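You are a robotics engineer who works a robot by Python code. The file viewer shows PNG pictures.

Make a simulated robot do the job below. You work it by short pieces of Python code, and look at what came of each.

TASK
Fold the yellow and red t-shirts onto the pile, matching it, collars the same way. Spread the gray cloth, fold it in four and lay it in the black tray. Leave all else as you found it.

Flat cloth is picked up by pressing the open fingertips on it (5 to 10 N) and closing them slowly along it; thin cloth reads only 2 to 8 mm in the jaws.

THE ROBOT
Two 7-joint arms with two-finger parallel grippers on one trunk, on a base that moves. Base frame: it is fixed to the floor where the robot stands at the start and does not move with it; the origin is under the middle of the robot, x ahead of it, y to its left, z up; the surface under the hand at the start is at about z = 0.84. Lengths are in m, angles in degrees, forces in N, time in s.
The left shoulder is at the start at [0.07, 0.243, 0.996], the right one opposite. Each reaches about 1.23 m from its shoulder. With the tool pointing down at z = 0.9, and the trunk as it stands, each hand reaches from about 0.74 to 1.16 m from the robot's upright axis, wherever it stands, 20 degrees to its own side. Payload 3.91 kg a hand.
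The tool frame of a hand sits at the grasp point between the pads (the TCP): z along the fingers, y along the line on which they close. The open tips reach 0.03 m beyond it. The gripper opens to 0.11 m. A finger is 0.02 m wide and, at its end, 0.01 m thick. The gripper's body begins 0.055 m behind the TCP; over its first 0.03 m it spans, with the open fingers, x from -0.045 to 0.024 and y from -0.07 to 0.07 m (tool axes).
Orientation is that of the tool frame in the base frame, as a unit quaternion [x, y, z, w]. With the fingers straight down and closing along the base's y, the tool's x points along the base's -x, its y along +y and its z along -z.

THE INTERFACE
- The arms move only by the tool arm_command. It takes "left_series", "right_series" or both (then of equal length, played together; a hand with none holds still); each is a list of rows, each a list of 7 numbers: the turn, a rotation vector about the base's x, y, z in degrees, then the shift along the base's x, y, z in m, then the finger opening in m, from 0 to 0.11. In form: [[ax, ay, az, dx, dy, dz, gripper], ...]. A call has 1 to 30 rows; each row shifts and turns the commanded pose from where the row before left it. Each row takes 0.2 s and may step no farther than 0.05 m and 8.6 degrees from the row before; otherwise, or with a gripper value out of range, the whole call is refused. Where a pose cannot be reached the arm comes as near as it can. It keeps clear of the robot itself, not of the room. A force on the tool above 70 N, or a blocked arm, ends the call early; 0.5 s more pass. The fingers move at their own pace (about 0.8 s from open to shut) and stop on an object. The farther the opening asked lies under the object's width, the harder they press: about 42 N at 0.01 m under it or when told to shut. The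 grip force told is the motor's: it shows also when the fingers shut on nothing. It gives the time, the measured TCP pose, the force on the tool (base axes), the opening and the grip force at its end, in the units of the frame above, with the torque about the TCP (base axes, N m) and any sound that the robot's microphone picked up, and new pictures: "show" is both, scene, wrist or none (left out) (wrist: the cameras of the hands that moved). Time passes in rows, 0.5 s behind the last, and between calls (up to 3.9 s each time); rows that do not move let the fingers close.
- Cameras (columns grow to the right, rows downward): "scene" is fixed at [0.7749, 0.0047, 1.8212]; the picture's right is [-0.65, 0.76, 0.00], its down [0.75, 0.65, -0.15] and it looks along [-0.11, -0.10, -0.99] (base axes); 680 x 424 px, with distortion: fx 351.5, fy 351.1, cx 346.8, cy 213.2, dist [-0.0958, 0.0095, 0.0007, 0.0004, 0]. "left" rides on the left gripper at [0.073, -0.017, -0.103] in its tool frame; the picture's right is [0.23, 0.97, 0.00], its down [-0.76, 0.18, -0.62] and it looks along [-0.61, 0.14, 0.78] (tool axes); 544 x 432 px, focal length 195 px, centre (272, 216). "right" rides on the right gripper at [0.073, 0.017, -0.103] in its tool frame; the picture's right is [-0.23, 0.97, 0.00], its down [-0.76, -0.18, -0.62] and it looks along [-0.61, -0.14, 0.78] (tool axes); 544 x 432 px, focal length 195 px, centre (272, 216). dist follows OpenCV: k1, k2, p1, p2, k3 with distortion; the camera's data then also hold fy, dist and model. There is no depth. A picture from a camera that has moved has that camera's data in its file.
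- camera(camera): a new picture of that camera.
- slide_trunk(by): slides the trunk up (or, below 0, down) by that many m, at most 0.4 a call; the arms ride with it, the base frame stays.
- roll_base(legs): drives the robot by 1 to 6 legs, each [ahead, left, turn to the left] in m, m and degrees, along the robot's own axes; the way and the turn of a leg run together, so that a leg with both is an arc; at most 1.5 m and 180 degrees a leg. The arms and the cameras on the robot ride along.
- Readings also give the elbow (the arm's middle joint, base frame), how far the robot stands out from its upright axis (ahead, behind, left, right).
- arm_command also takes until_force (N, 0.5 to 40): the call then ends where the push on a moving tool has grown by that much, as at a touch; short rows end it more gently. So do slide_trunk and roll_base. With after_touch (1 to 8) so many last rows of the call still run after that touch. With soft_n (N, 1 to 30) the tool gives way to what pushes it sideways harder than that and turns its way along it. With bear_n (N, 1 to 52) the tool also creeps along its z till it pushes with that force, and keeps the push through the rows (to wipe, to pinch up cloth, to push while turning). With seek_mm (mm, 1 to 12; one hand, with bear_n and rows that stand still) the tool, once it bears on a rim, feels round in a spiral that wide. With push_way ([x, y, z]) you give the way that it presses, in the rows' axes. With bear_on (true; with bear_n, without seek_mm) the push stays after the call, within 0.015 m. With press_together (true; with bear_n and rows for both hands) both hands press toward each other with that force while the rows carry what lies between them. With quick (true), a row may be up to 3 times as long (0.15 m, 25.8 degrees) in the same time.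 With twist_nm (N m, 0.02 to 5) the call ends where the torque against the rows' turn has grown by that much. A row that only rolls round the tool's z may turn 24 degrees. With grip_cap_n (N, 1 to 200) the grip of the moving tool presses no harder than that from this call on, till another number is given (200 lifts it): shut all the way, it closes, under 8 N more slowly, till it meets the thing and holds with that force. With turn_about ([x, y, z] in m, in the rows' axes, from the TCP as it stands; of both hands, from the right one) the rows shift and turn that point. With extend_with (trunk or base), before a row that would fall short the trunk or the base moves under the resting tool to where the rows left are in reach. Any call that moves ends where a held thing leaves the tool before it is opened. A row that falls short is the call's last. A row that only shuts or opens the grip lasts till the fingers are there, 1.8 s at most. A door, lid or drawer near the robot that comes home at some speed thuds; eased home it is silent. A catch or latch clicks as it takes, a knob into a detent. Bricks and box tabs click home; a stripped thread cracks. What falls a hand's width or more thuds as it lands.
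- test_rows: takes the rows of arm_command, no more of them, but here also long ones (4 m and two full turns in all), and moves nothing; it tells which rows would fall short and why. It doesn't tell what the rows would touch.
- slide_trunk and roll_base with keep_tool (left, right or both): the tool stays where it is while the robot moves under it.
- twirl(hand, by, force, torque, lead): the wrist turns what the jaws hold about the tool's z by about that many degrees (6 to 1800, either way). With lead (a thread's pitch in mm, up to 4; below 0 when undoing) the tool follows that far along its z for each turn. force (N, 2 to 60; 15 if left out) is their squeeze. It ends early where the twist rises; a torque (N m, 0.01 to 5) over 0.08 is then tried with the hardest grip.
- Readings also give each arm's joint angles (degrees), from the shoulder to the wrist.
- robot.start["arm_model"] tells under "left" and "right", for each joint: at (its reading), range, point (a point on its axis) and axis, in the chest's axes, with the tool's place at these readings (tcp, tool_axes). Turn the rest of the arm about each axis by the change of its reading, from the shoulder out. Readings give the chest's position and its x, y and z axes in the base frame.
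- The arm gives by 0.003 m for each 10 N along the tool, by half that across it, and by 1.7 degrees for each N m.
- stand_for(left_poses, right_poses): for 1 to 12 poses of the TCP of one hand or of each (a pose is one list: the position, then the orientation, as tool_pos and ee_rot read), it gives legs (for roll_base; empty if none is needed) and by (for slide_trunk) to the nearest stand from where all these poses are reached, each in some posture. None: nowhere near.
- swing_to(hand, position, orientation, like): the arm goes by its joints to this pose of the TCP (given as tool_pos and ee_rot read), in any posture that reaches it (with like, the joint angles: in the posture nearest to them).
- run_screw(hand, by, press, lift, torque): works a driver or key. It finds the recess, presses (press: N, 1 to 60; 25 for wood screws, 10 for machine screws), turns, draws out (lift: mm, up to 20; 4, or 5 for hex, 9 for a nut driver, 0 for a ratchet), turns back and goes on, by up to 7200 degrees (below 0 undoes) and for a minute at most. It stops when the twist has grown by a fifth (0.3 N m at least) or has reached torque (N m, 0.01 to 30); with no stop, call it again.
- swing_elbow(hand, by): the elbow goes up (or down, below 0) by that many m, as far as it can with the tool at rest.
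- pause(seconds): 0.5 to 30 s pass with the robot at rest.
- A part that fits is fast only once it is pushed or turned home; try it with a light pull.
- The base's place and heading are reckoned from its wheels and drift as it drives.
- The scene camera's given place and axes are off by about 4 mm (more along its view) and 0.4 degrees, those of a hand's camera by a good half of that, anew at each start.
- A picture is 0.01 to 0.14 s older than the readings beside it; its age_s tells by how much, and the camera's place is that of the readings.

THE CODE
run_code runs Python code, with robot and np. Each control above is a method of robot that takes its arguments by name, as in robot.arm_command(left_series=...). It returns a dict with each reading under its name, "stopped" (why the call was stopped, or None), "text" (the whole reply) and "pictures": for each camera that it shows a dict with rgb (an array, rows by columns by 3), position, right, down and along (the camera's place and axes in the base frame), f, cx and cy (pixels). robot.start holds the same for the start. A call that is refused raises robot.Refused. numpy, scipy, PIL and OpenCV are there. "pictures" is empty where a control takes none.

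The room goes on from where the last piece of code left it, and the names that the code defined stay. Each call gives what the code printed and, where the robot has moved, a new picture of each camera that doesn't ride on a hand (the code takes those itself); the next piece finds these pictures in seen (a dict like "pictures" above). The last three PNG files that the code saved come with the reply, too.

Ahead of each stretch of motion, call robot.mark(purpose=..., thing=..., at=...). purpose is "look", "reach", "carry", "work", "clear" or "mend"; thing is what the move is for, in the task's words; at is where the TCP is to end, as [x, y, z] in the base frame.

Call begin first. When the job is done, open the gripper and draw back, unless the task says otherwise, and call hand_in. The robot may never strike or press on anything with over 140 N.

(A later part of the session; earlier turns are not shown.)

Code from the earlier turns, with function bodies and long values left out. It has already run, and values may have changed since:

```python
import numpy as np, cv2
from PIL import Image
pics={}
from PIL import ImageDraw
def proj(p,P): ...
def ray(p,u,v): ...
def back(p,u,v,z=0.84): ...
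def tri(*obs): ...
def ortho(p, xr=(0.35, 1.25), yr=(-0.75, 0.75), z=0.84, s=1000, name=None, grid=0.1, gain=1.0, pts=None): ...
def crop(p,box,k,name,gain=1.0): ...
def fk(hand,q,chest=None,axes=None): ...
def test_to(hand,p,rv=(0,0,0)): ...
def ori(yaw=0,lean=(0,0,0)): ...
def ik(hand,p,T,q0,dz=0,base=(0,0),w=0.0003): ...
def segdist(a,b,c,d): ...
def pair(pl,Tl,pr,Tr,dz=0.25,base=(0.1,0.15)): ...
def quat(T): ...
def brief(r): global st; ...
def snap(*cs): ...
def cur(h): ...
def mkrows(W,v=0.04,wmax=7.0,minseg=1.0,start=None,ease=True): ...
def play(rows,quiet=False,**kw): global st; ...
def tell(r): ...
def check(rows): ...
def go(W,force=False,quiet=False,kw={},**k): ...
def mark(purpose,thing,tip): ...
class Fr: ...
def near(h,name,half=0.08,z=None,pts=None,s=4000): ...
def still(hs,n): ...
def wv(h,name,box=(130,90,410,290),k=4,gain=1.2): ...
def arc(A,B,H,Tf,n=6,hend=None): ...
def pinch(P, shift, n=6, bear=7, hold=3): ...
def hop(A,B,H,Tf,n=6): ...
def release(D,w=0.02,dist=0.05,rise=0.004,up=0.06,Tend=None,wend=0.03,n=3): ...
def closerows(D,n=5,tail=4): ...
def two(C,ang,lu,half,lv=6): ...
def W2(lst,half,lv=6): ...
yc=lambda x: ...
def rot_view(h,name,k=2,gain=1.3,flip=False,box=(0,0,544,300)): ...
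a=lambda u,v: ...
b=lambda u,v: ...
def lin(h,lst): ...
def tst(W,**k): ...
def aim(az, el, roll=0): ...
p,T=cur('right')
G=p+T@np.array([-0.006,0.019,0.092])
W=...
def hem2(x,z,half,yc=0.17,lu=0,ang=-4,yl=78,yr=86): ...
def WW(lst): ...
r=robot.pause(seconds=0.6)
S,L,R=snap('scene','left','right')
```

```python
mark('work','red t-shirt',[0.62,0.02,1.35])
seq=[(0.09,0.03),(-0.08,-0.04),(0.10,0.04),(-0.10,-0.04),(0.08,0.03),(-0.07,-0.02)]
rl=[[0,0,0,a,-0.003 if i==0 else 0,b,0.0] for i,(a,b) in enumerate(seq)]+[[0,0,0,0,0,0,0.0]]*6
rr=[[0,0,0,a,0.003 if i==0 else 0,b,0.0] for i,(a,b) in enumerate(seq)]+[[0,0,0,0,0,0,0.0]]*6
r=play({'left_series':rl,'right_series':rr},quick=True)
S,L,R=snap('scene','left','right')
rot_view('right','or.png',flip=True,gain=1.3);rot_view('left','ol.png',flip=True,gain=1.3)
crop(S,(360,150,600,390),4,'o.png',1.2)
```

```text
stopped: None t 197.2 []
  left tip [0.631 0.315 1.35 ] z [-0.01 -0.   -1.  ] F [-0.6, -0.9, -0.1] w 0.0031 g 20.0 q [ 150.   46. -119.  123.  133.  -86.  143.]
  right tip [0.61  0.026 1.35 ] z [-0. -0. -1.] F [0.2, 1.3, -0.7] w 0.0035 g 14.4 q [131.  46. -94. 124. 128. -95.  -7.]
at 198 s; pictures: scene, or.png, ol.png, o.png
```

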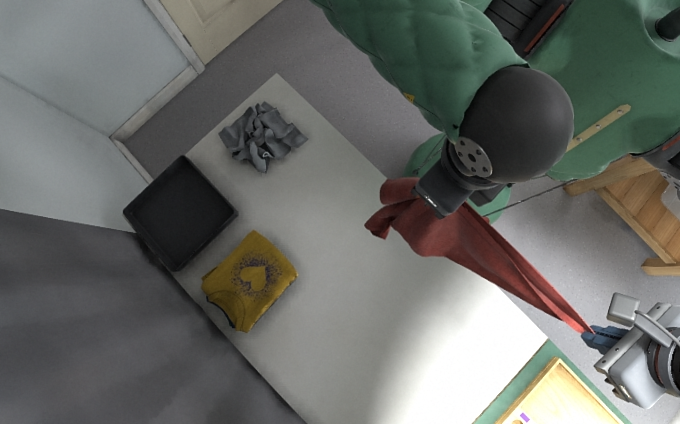

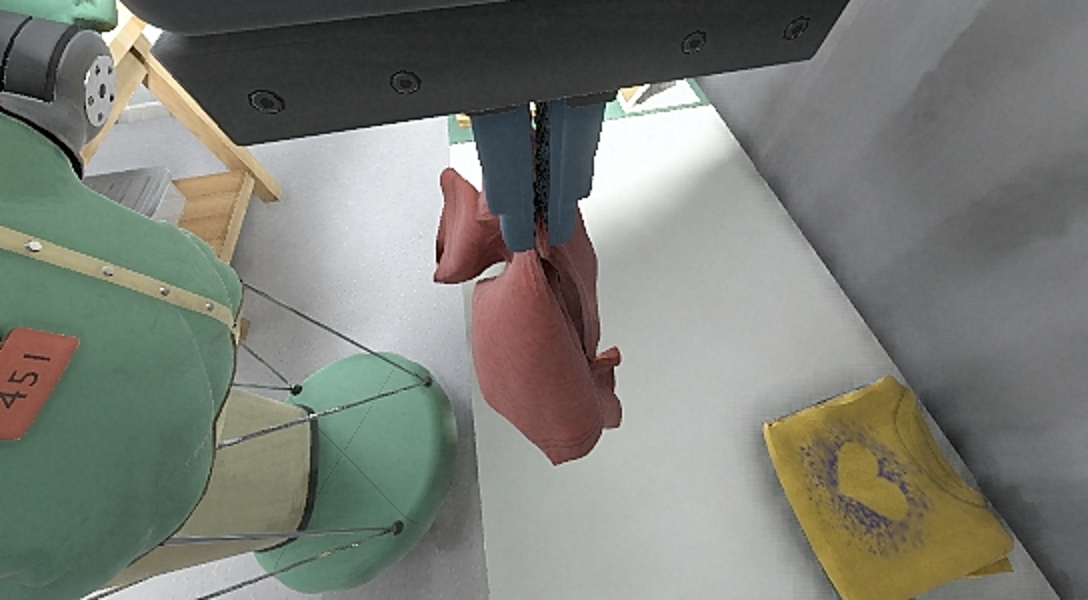

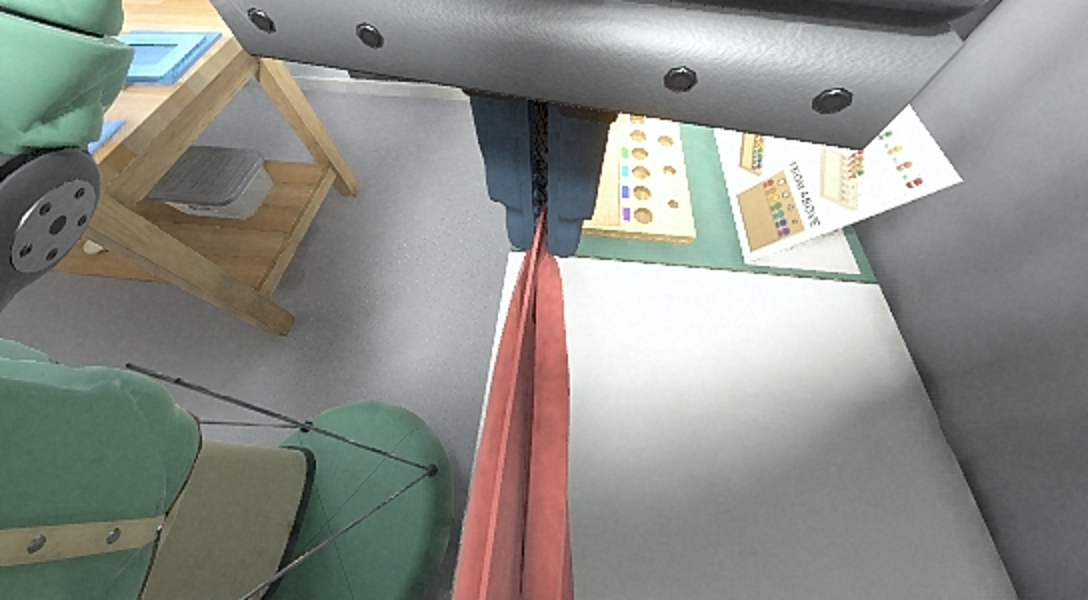

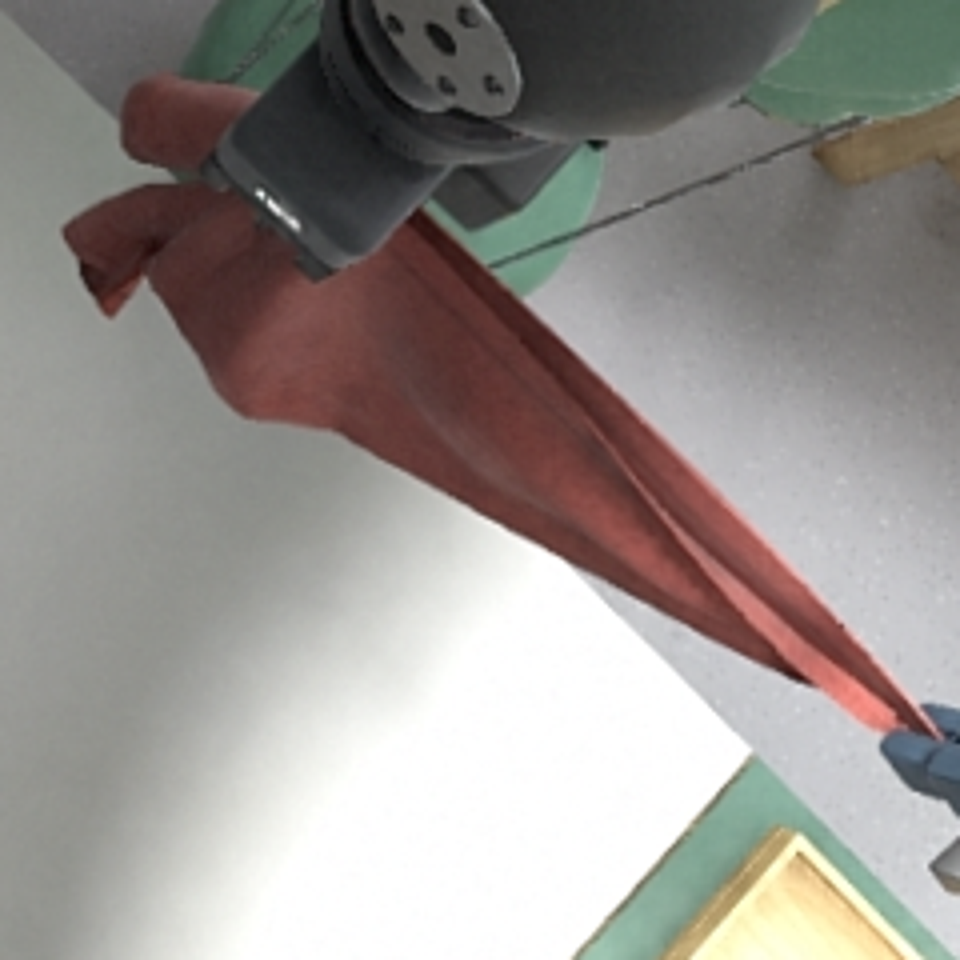

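```python
mark('work','red t-shirt',[1.02,0.03,0.865])
W=WW([hem2(0.565,1.315,0.146,yc=0.2,lu=5),hem2(0.59,1.265,0.146,yc=0.2,lu=5),hem2(0.80,1.08,0.146,yc=0.188,lu=5),hem2(1.0,0.895,0.146,yc=0.175,lu=5),hem2(1.03,0.865,0.146,yc=0.173,lu=5)])
go(W,v=0.04)
S,L,R=snap('scene','left','right')
rot_view('right','or.png',flip=True,gain=1.3);rot_view('left','ol.png',flip=True,gain=1.3)
ortho(S,xr=(0.5,1.15),yr=(-0.2,0.55),s=1500,name='o.png',grid=0.05,z=0.85,gain=1.2)
```

```text
stopped: None t 202.5 []
  left tip [1.039 0.318 0.865] z [-0.08 -0.   -1.  ] F [-0.6, -1.1, 0.4] w 0.0031 g 19.7 q [  98.   25. -123.   71.  110.  -68.  118.]
  right tip [1.018 0.027 0.865] z [-0.09  0.   -1.  ] F [0.0, 1.7, -0.6] w 0.0035 g 14.4 q [  92.   25. -112.   74.  101.  -74.  -40.]
at 203 s; pictures: scene, or.png, ol.png, o.png
```

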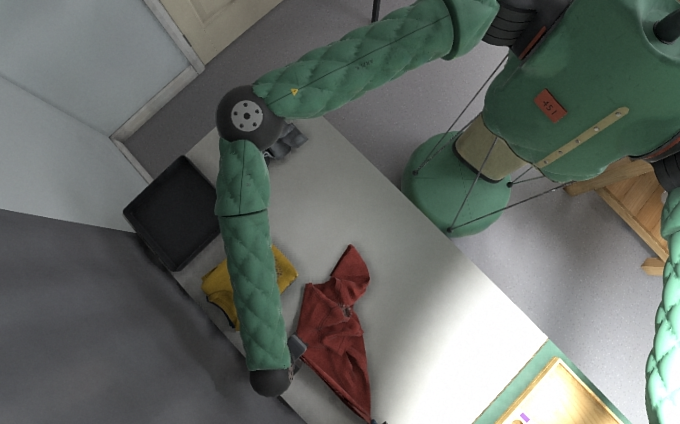

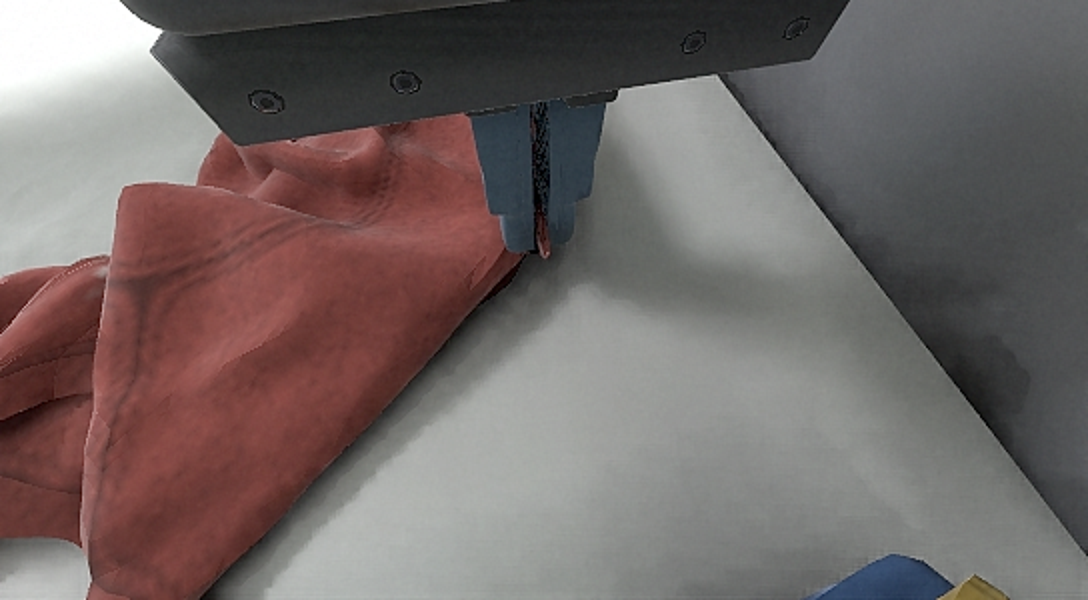

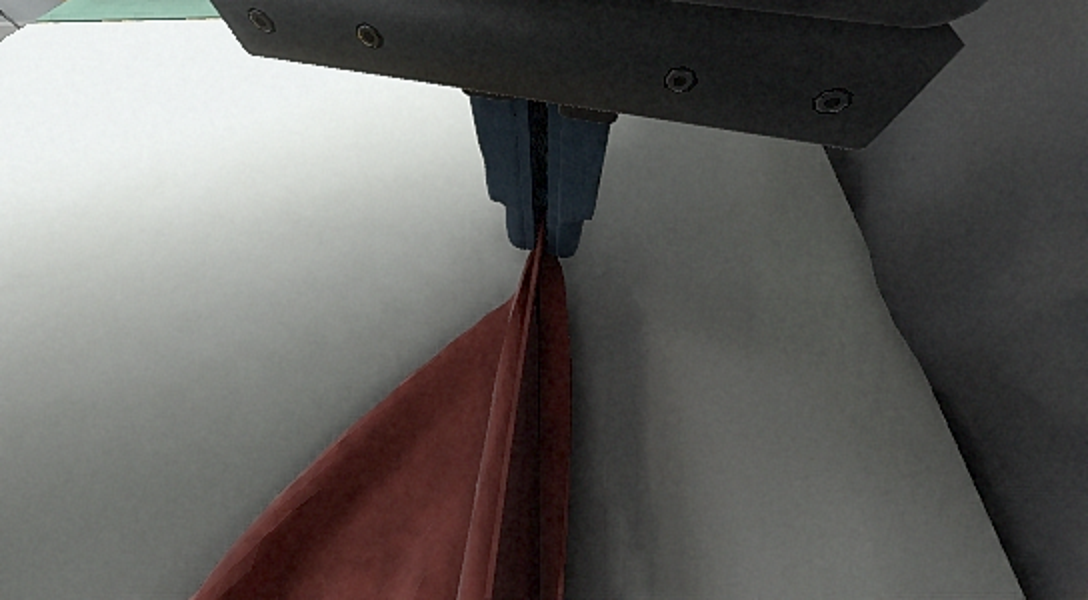

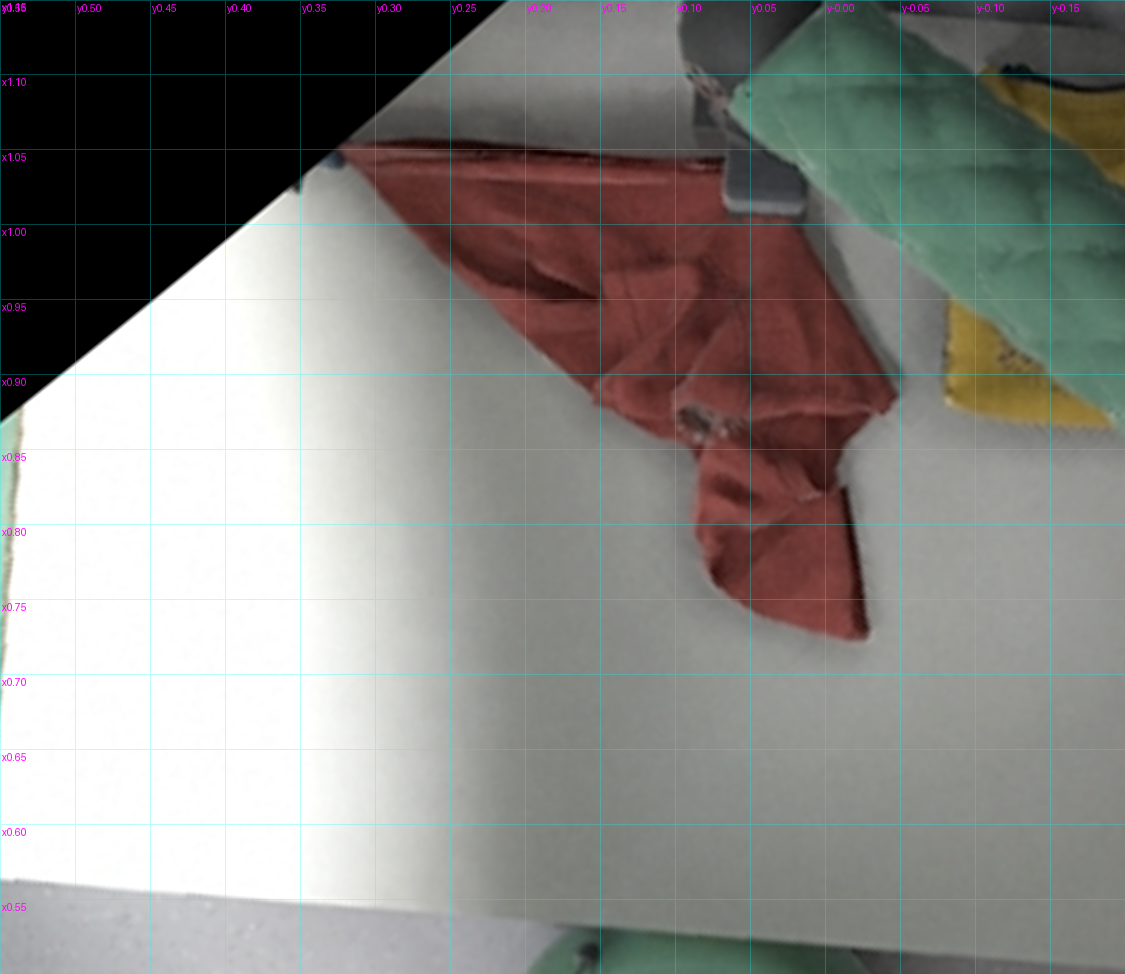

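```python
def avg(c,n=4):
    ps=[robot.camera(camera=c)['pictures'][c] for _ in range(n)]
    p=dict(ps[-1]); p['rgb']=np.mean([q['rgb'] for q in ps],0).round().astype(np.uint8); pics[c]=p; return p
def enh(im):
    a=im[...,0].astype(np.float32); return a
def redview(p,name,**k):
    im=ortho(p,**k); g=im[...,0].astype(np.float32); red=(im[...,0].astype(int)-im[...,1])>18
    lo,hi=np.percentile(g[red],[1,99.5]); g=np.clip((g-lo)/(hi-lo),0,1)*255
    q=dict(p); ortho(p,name=name,**k); 
    out=np.where(red[...,None],np.stack([g,g*0.8,g*0.8],-1),im*0.6+60).astype(np.uint8)
    I=Image.fromarray(out);D=ImageDraw.Draw(I); xr,yr,s=k['xr'],k['yr'],k['s']
    for gx in np.arange(np.ceil(xr[0]/.05)*.05,xr[1],.05): D.line([0,(xr[1]-gx)*s,14,(xr[1]-gx)*s],fill=(0,255,0)); D.text((16,(xr[1]-gx)*s-5),f'{gx:.2f}',fill=(0,255,0))
    for gy in np.arange(np.ceil(yr[0]/.05)*.05,yr[1],.05): D.line([(yr[1]-gy)*s,0,(yr[1]-gy)*s,14],fill=(0,255,0)); D.text(((yr[1]-gy)*s-10,16),f'{gy:.2f}',fill=(0,255,0))
    I.save(name)
S=avg('scene',6);R=avg('right',3)
redview(S,'o.png',xr=(0.7,1.08),yr=(-0.08,0.35),s=2800,z=0.865)
crop(R,(250,0,544,260),4,'a.png',1.4); Image.open('a.png').rotate(180).save('a.png')
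```

```text
at 203 s; pictures: o.png, a.png
```

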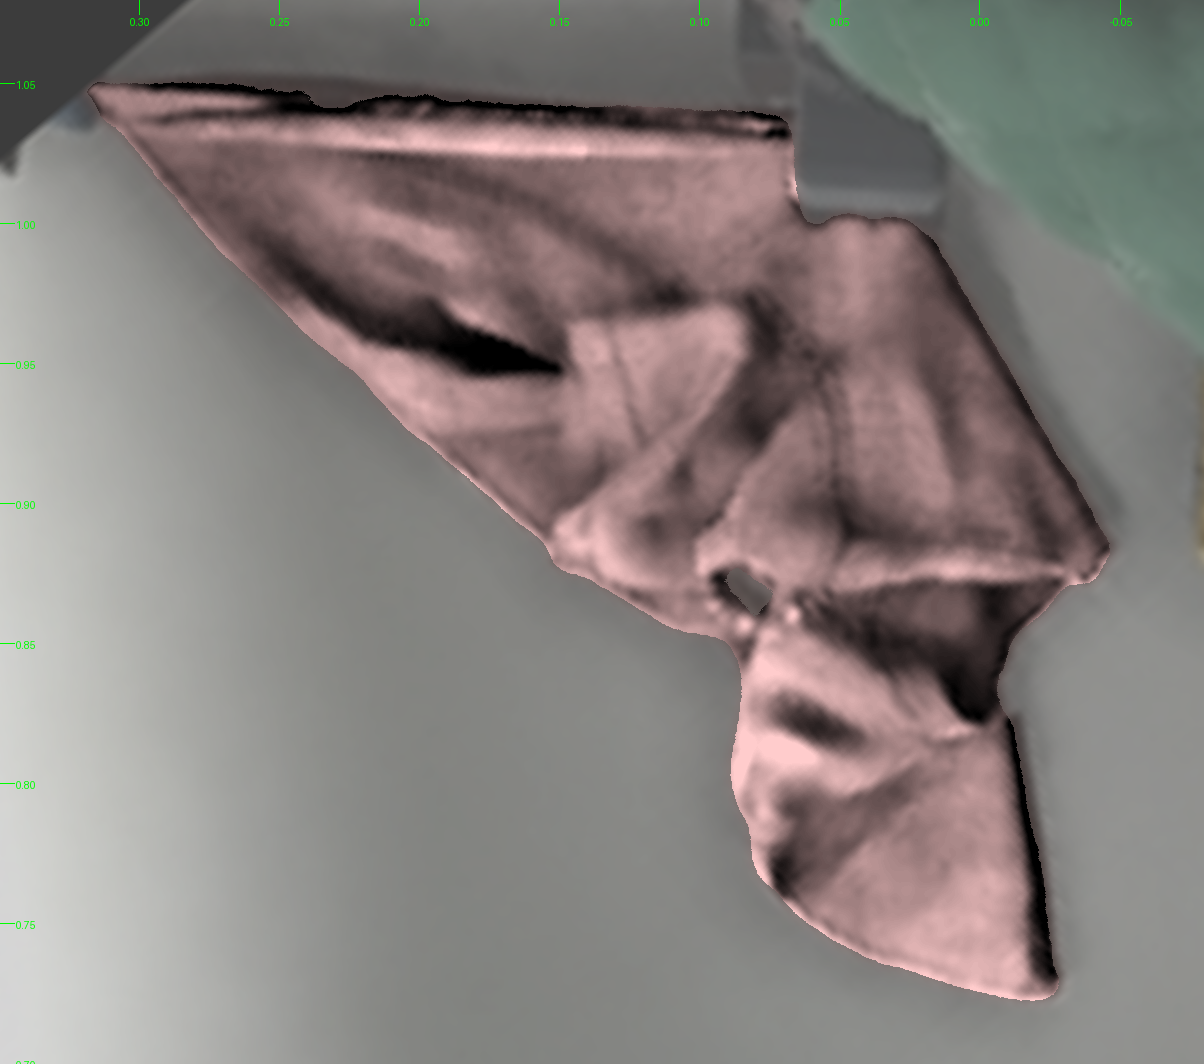

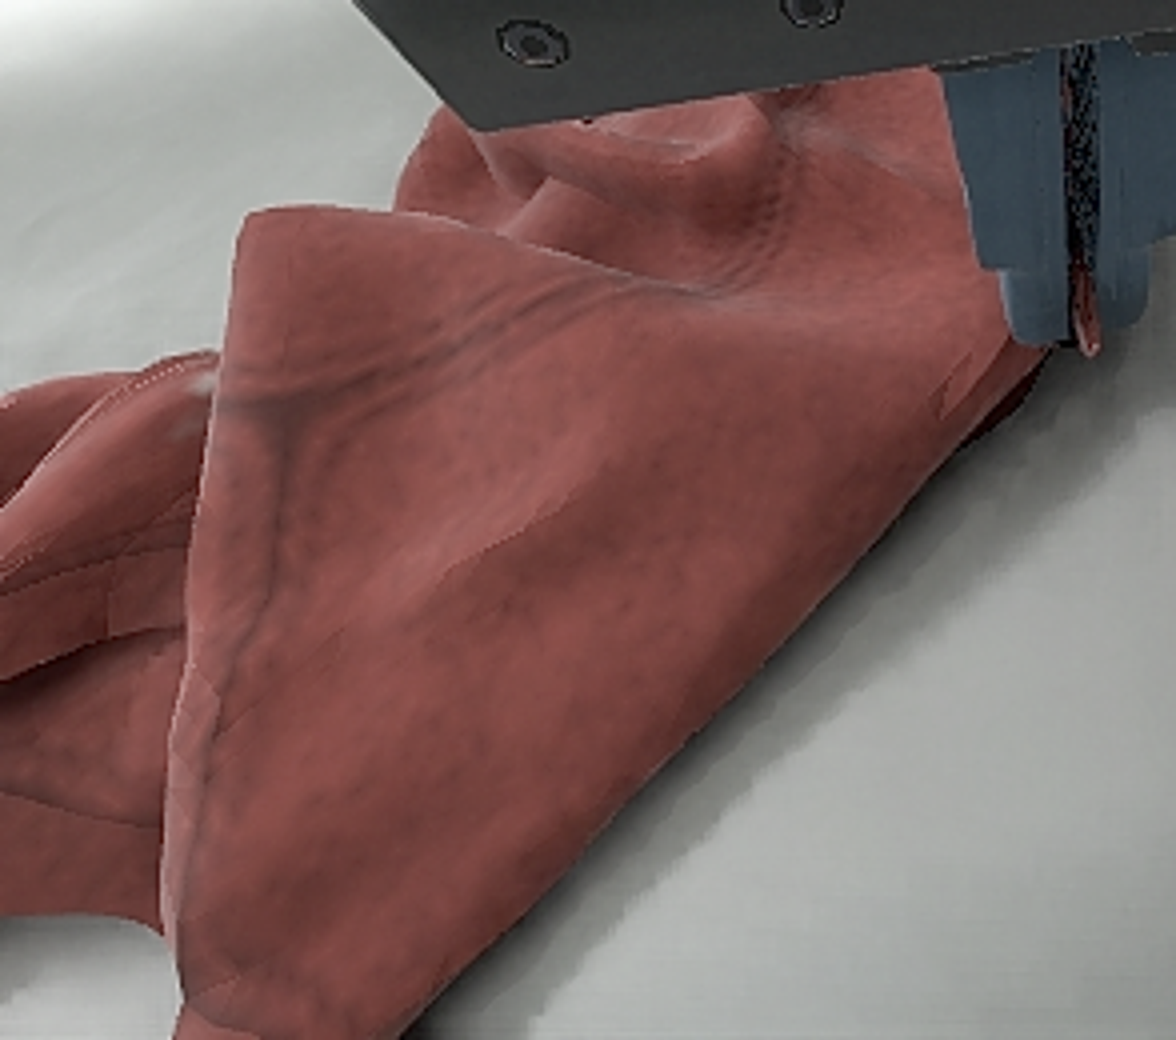

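```python
p,T=cur('right')
mark('mend','red t-shirt',p+[0,0.014,-0.008])
go({'right':[(p+[0.002,0.014,-0.010],None,None)]},v=0.015,ease=False,quiet=True)
r=play({'right_series':[[0,0,0,0,0,0,0.016]]*3})
R=avg('right',2)
rot_view('right','or.png',flip=True,gain=1.4,k=7,box=(220,120,370,240))
```

```text
stopped: None t 204.5 []
  left tip [1.039 0.318 0.865] z [-0.08  0.   -1.  ] F [-0.4, -0.2, 0.4] w 0.0031 g 20.0 q [  98.   25. -123.   72.  110.  -68.  118.]
  right tip [1.021 0.041 0.855] z [-0.09  0.   -1.  ] F [-0.1, 0.1, -0.4] w 0.0156 g 0.1 q [  92.   24. -111.   73.  101.  -74.  -40.]
at 205 s; pictures: scene, or.png
```

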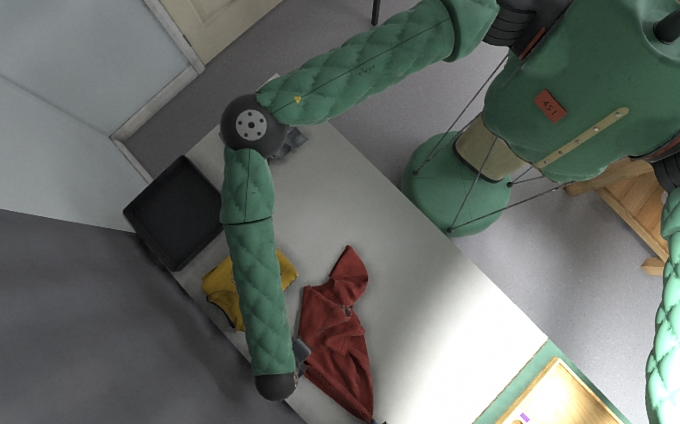

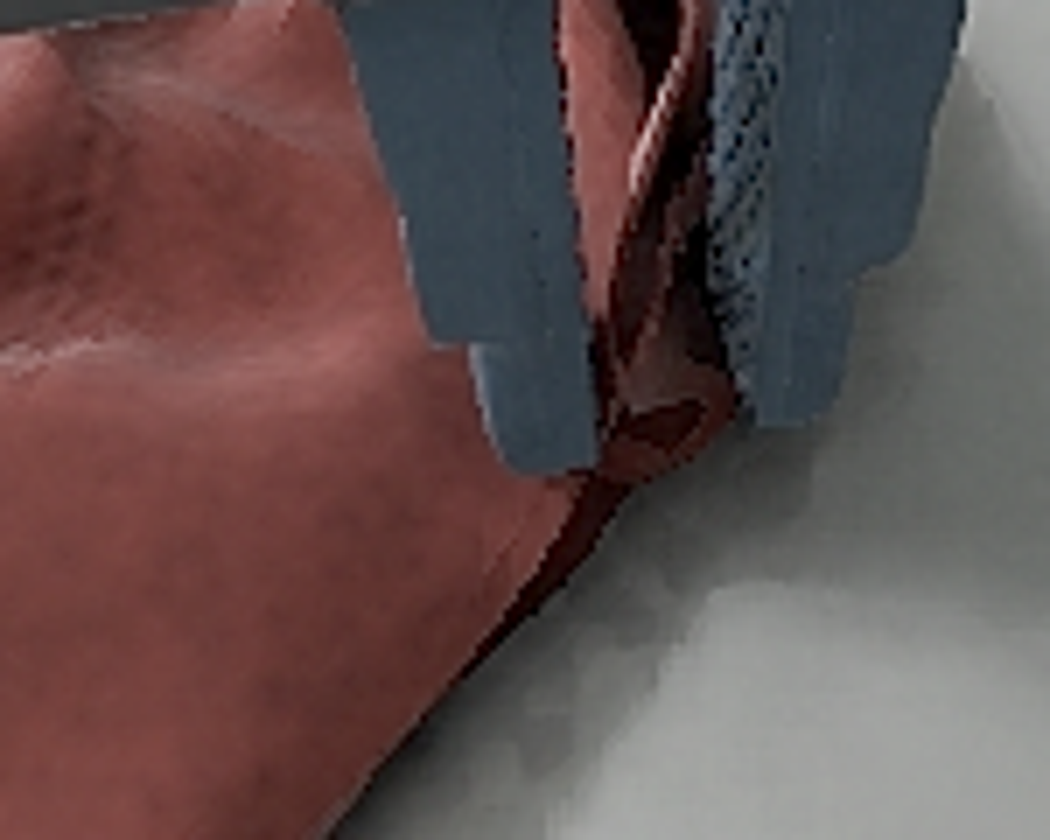

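```python
Rb=R
p,T=cur('right')
go({'right':[(p+[0.008,-0.004,0.03],None,0.028)]},v=0.02,ease=False,quiet=True)
R=avg('right',2)
rot_view('right','or.png',flip=True,gain=1.4,k=7,box=(220,100,370,230))
```

```text
at 206 s; pictures: scene, or.png
```

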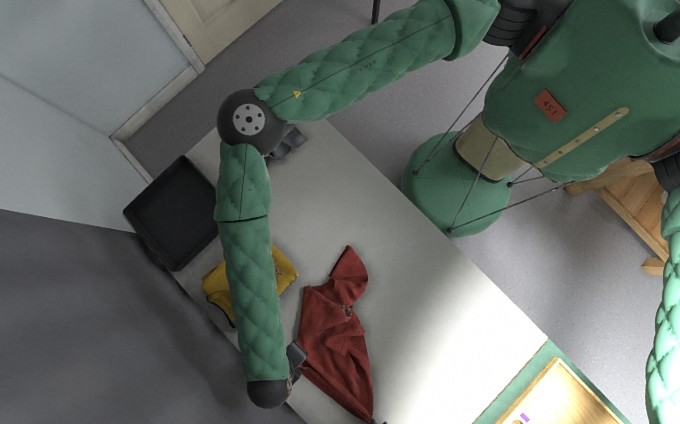

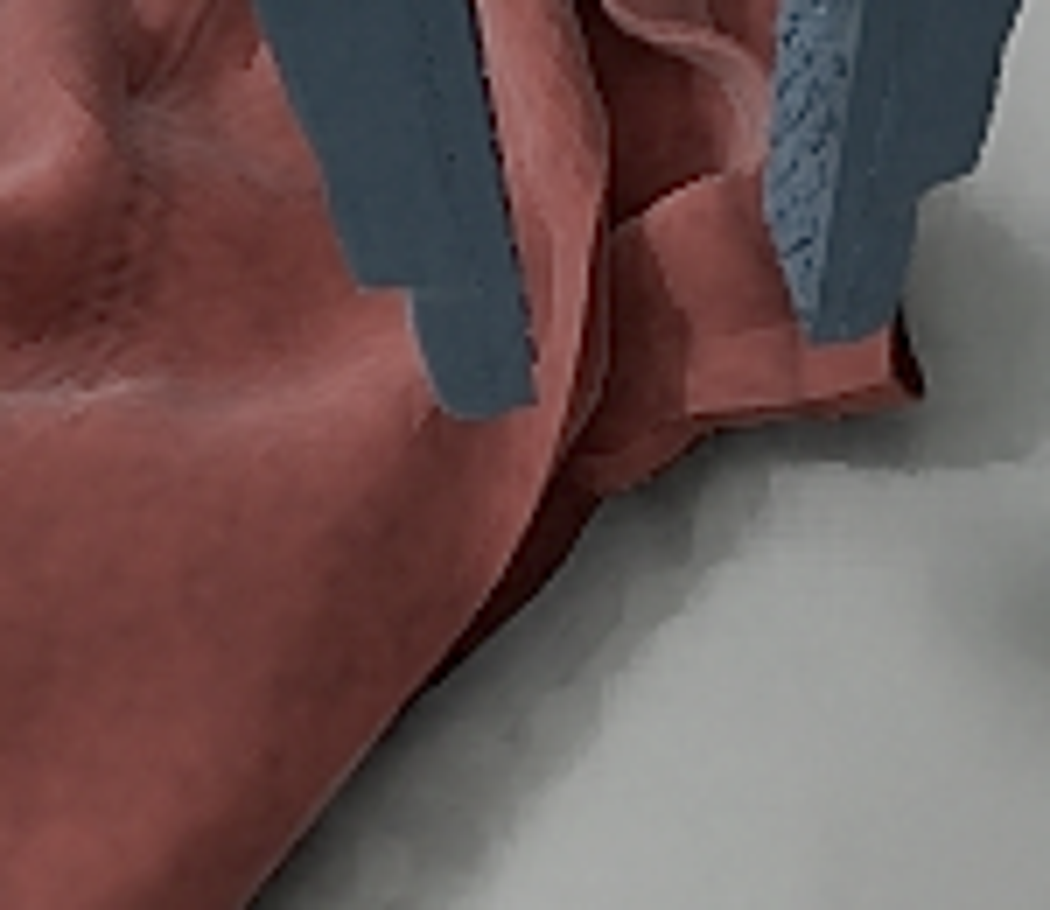

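```python
b=lambda u,v,z: back(R,370-u/7,230-v/7,z)
for z in (0.845,0.855,0.865):
    print(z,'corner',b(915,395,z),'stitch',b(800,400,z),'kink',b(700,420,z),'pleat',b(605,330,z))
print(cur('right')[0])
ortho(R,xr=(0.97,1.11),yr=(-0.02,0.13),s=6000,name='or.png',grid=0.01,z=0.852,gain=1.4)
```

```text
0.845 corner [1.058 0.037 0.845] stitch [1.043 0.041 0.845] kink [1.029 0.043 0.845] pleat [1.02  0.06  0.845]
0.855 corner [1.055 0.033 0.855] stitch [1.041 0.037 0.855] kink [1.028 0.039 0.855] pleat [1.02  0.055 0.855]
0.865 corner [1.053 0.029 0.865] stitch [1.04  0.033 0.865] kink [1.028 0.034 0.865] pleat [1.02  0.05  0.865]
[1.029 0.037 0.885]
at 206 s; pictures: or.png
```

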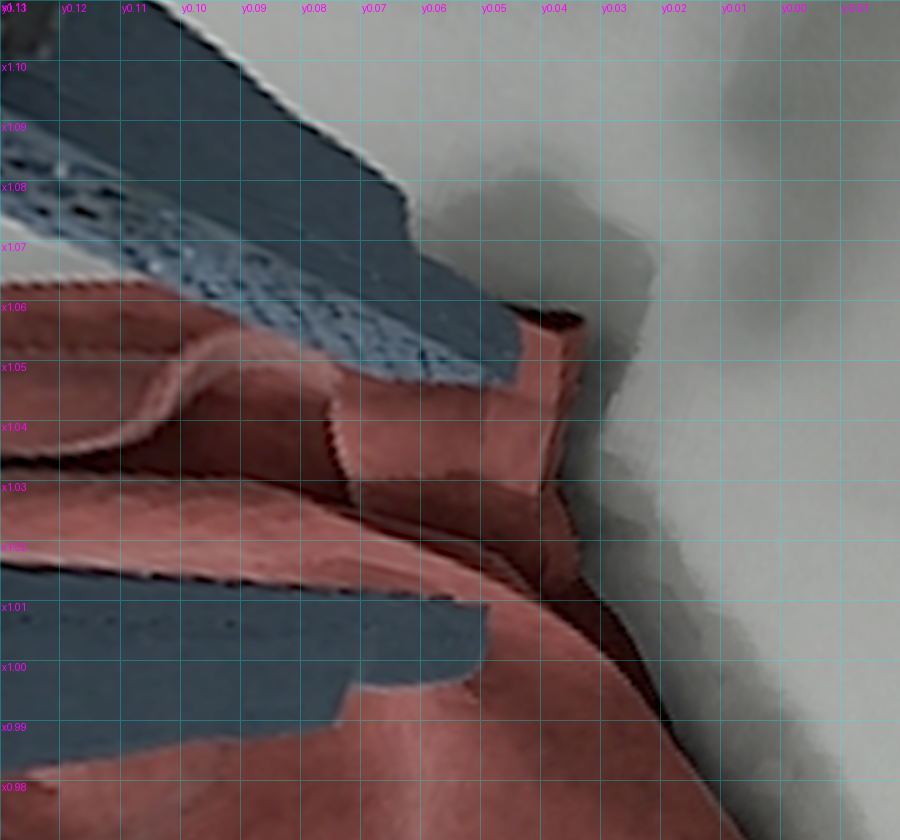

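```python
Tg=ori(86)
mark('mend','red t-shirt',[1.05,0.046,0.843])
go({'right':[([1.048,0.045,0.872],Tg,None)]},v=0.02,ease=False,quiet=True)
r=pinch({'right':([1.048,0.046,0.847],Tg)},{'right':[0.003,0,0]},n=5)
R=avg('right',2)
rot_view('right','or.png',flip=True,gain=1.4,k=7,box=(220,110,370,230))
```

```text
pressed [('right', array([1.049, 0.046, 0.843]), [-0.6, -0.5, 8.5])]
stopped: None t 212.1 []
  left tip [1.039 0.318 0.865] z [-0.08  0.   -1.  ] F [-0.7, 0.1, -0.1] w 0.0031 g 19.8 q [  98.   25. -123.   72.  111.  -68.  117.]
  right tip [1.051 0.046 0.843] z [-0.  0. -1.] F [-0.9, 1.1, 8.2] w 0.0027 g 38.9 q [  91.   22. -112.   70.   99.  -70.  -40.]
at 212 s; pictures: scene, or.png
```

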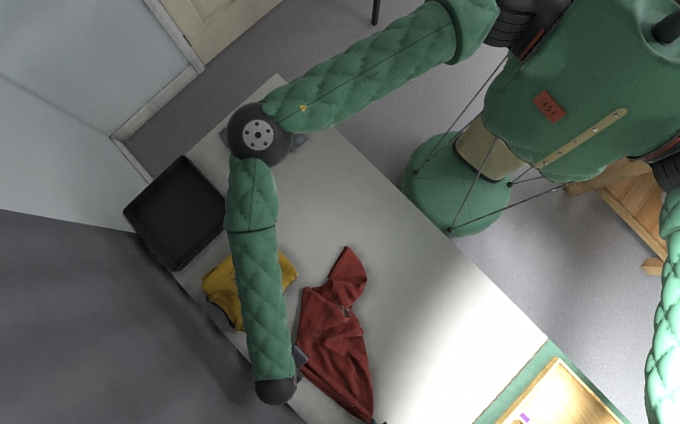

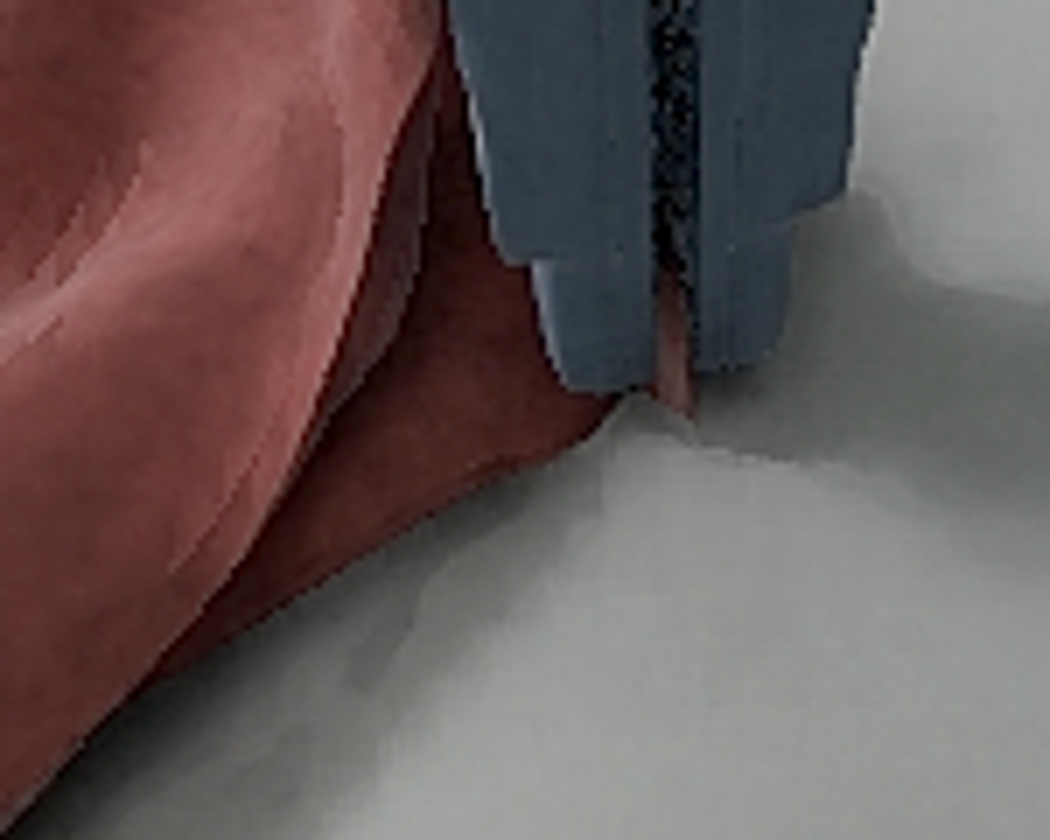

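```python
mark('mend','red t-shirt',[0.62,0.05,1.36])
W=WW([hem2(1.01,0.93,0.140,yc=0.185),hem2(0.86,1.15,0.146,yc=0.195),hem2(0.70,1.34,0.148,yc=0.2),hem2(0.62,1.36,0.148,yc=0.2)])
go(W,v=0.045)
r=robot.pause(seconds=0.6); print(r['left_mean force'],r['right_mean force'])
S,L,R=snap('scene','left','right')
rot_view('right','or.png',flip=True,gain=1.3);rot_view('left','ol.png',flip=True,gain=1.3)
crop(S,(360,150,620,410),4,'o.png',1.2)
```

```text
stopped: None t 216.9 []
  left tip [0.63  0.347 1.36 ] z [-0. -0. -1.] F [-0.4, -0.9, 0.0] w 0.0031 g 19.8 q [ 146.   51. -111.  123.  130.  -93.  144.]
  right tip [0.608 0.051 1.359] z [ 0. -0. -1.] F [0.0, 1.0, -0.8] w 0.0027 g 38.4 q [133.  43. -95. 123. 129. -94.  -6.]
[-0.47, -0.92, -0.01] [0.09, 1.12, -0.73]
at 218 s; pictures: scene, or.png, ol.png, o.png
```

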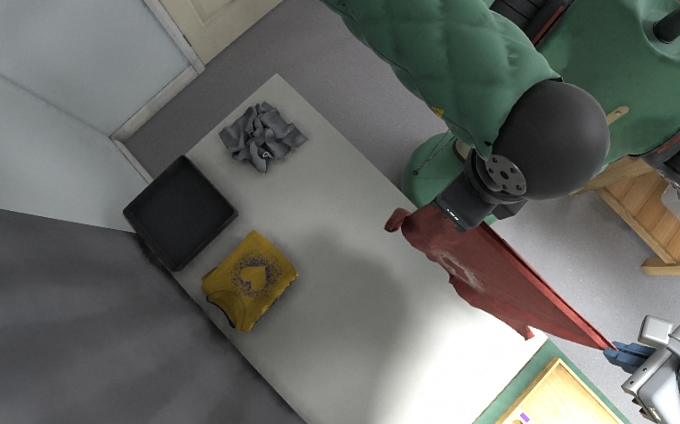

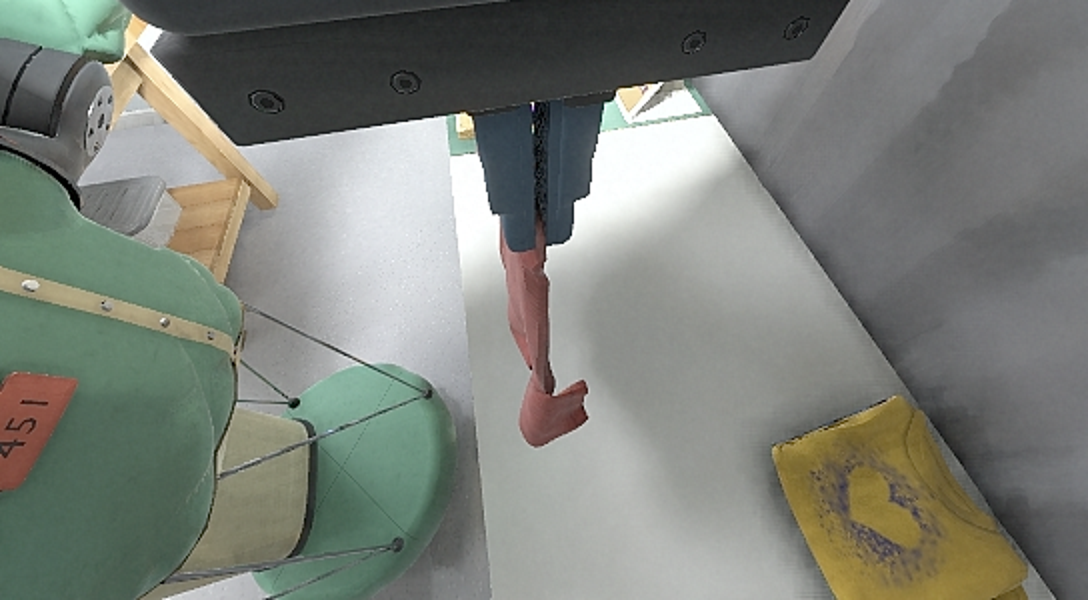

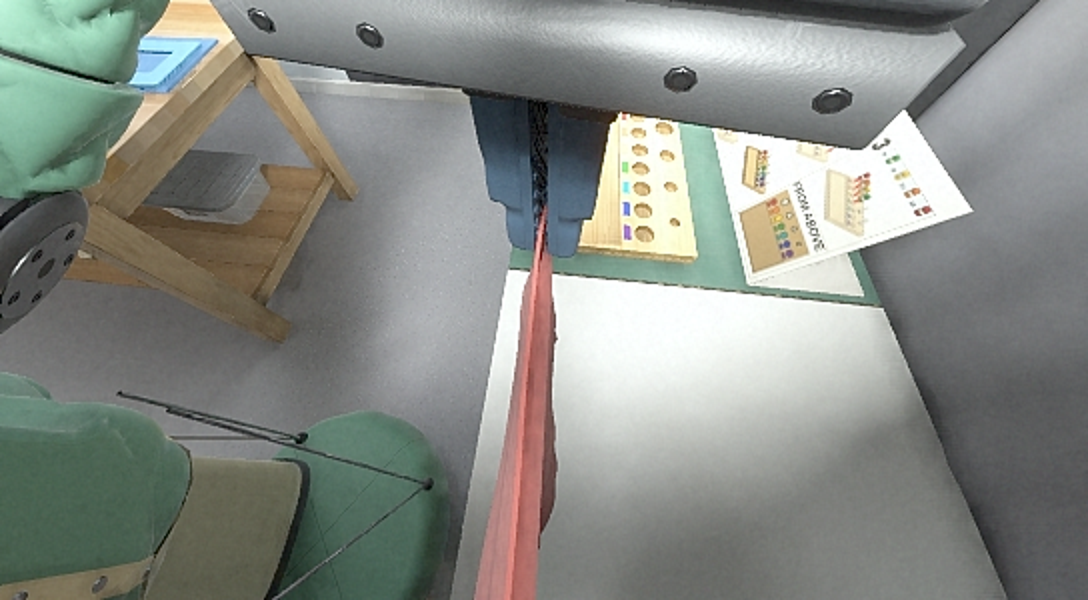

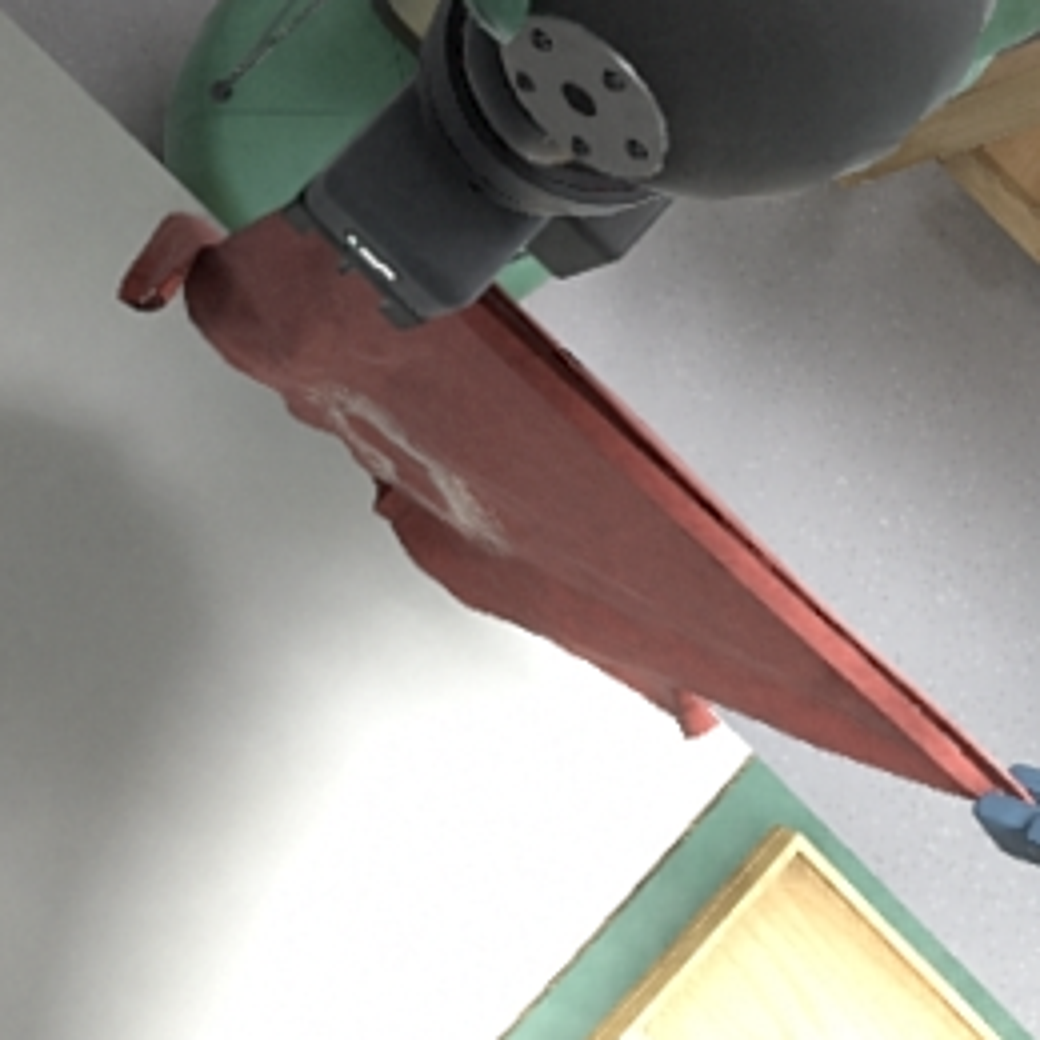

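```python
mark('work','red t-shirt',[1.02,0.03,0.86])
W=WW([hem2(0.575,1.315,0.149,yc=0.205,lu=4),hem2(0.59,1.265,0.149,yc=0.205,lu=4),hem2(0.80,1.075,0.149,yc=0.193,lu=5),hem2(1.0,0.89,0.149,yc=0.18,lu=6),hem2(1.03,0.858,0.149,yc=0.178,lu=6)])
go(W,v=0.04)
S=avg('scene',4);L,R=snap('left','right')
rot_view('right','or.png',flip=True,gain=1.3)
ortho(S,xr=(0.5,1.15),yr=(-0.2,0.55),s=1500,name='o.png',grid=0.05,z=0.845,gain=1.2)
```

```text
stopped: None t 223.1 []
  left tip [1.042 0.327 0.857] z [-0.1   0.   -0.99] F [-0.8, -1.0, 0.4] w 0.0031 g 19.5 q [  98.   25. -123.   70.  112.  -69.  116.]
  right tip [1.019 0.029 0.858] z [-0.1   0.   -0.99] F [0.0, 1.0, -0.5] w 0.0027 g 38.3 q [  93.   24. -113.   73.  103.  -74.  -41.]
at 223 s; pictures: scene, or.png, o.png
```

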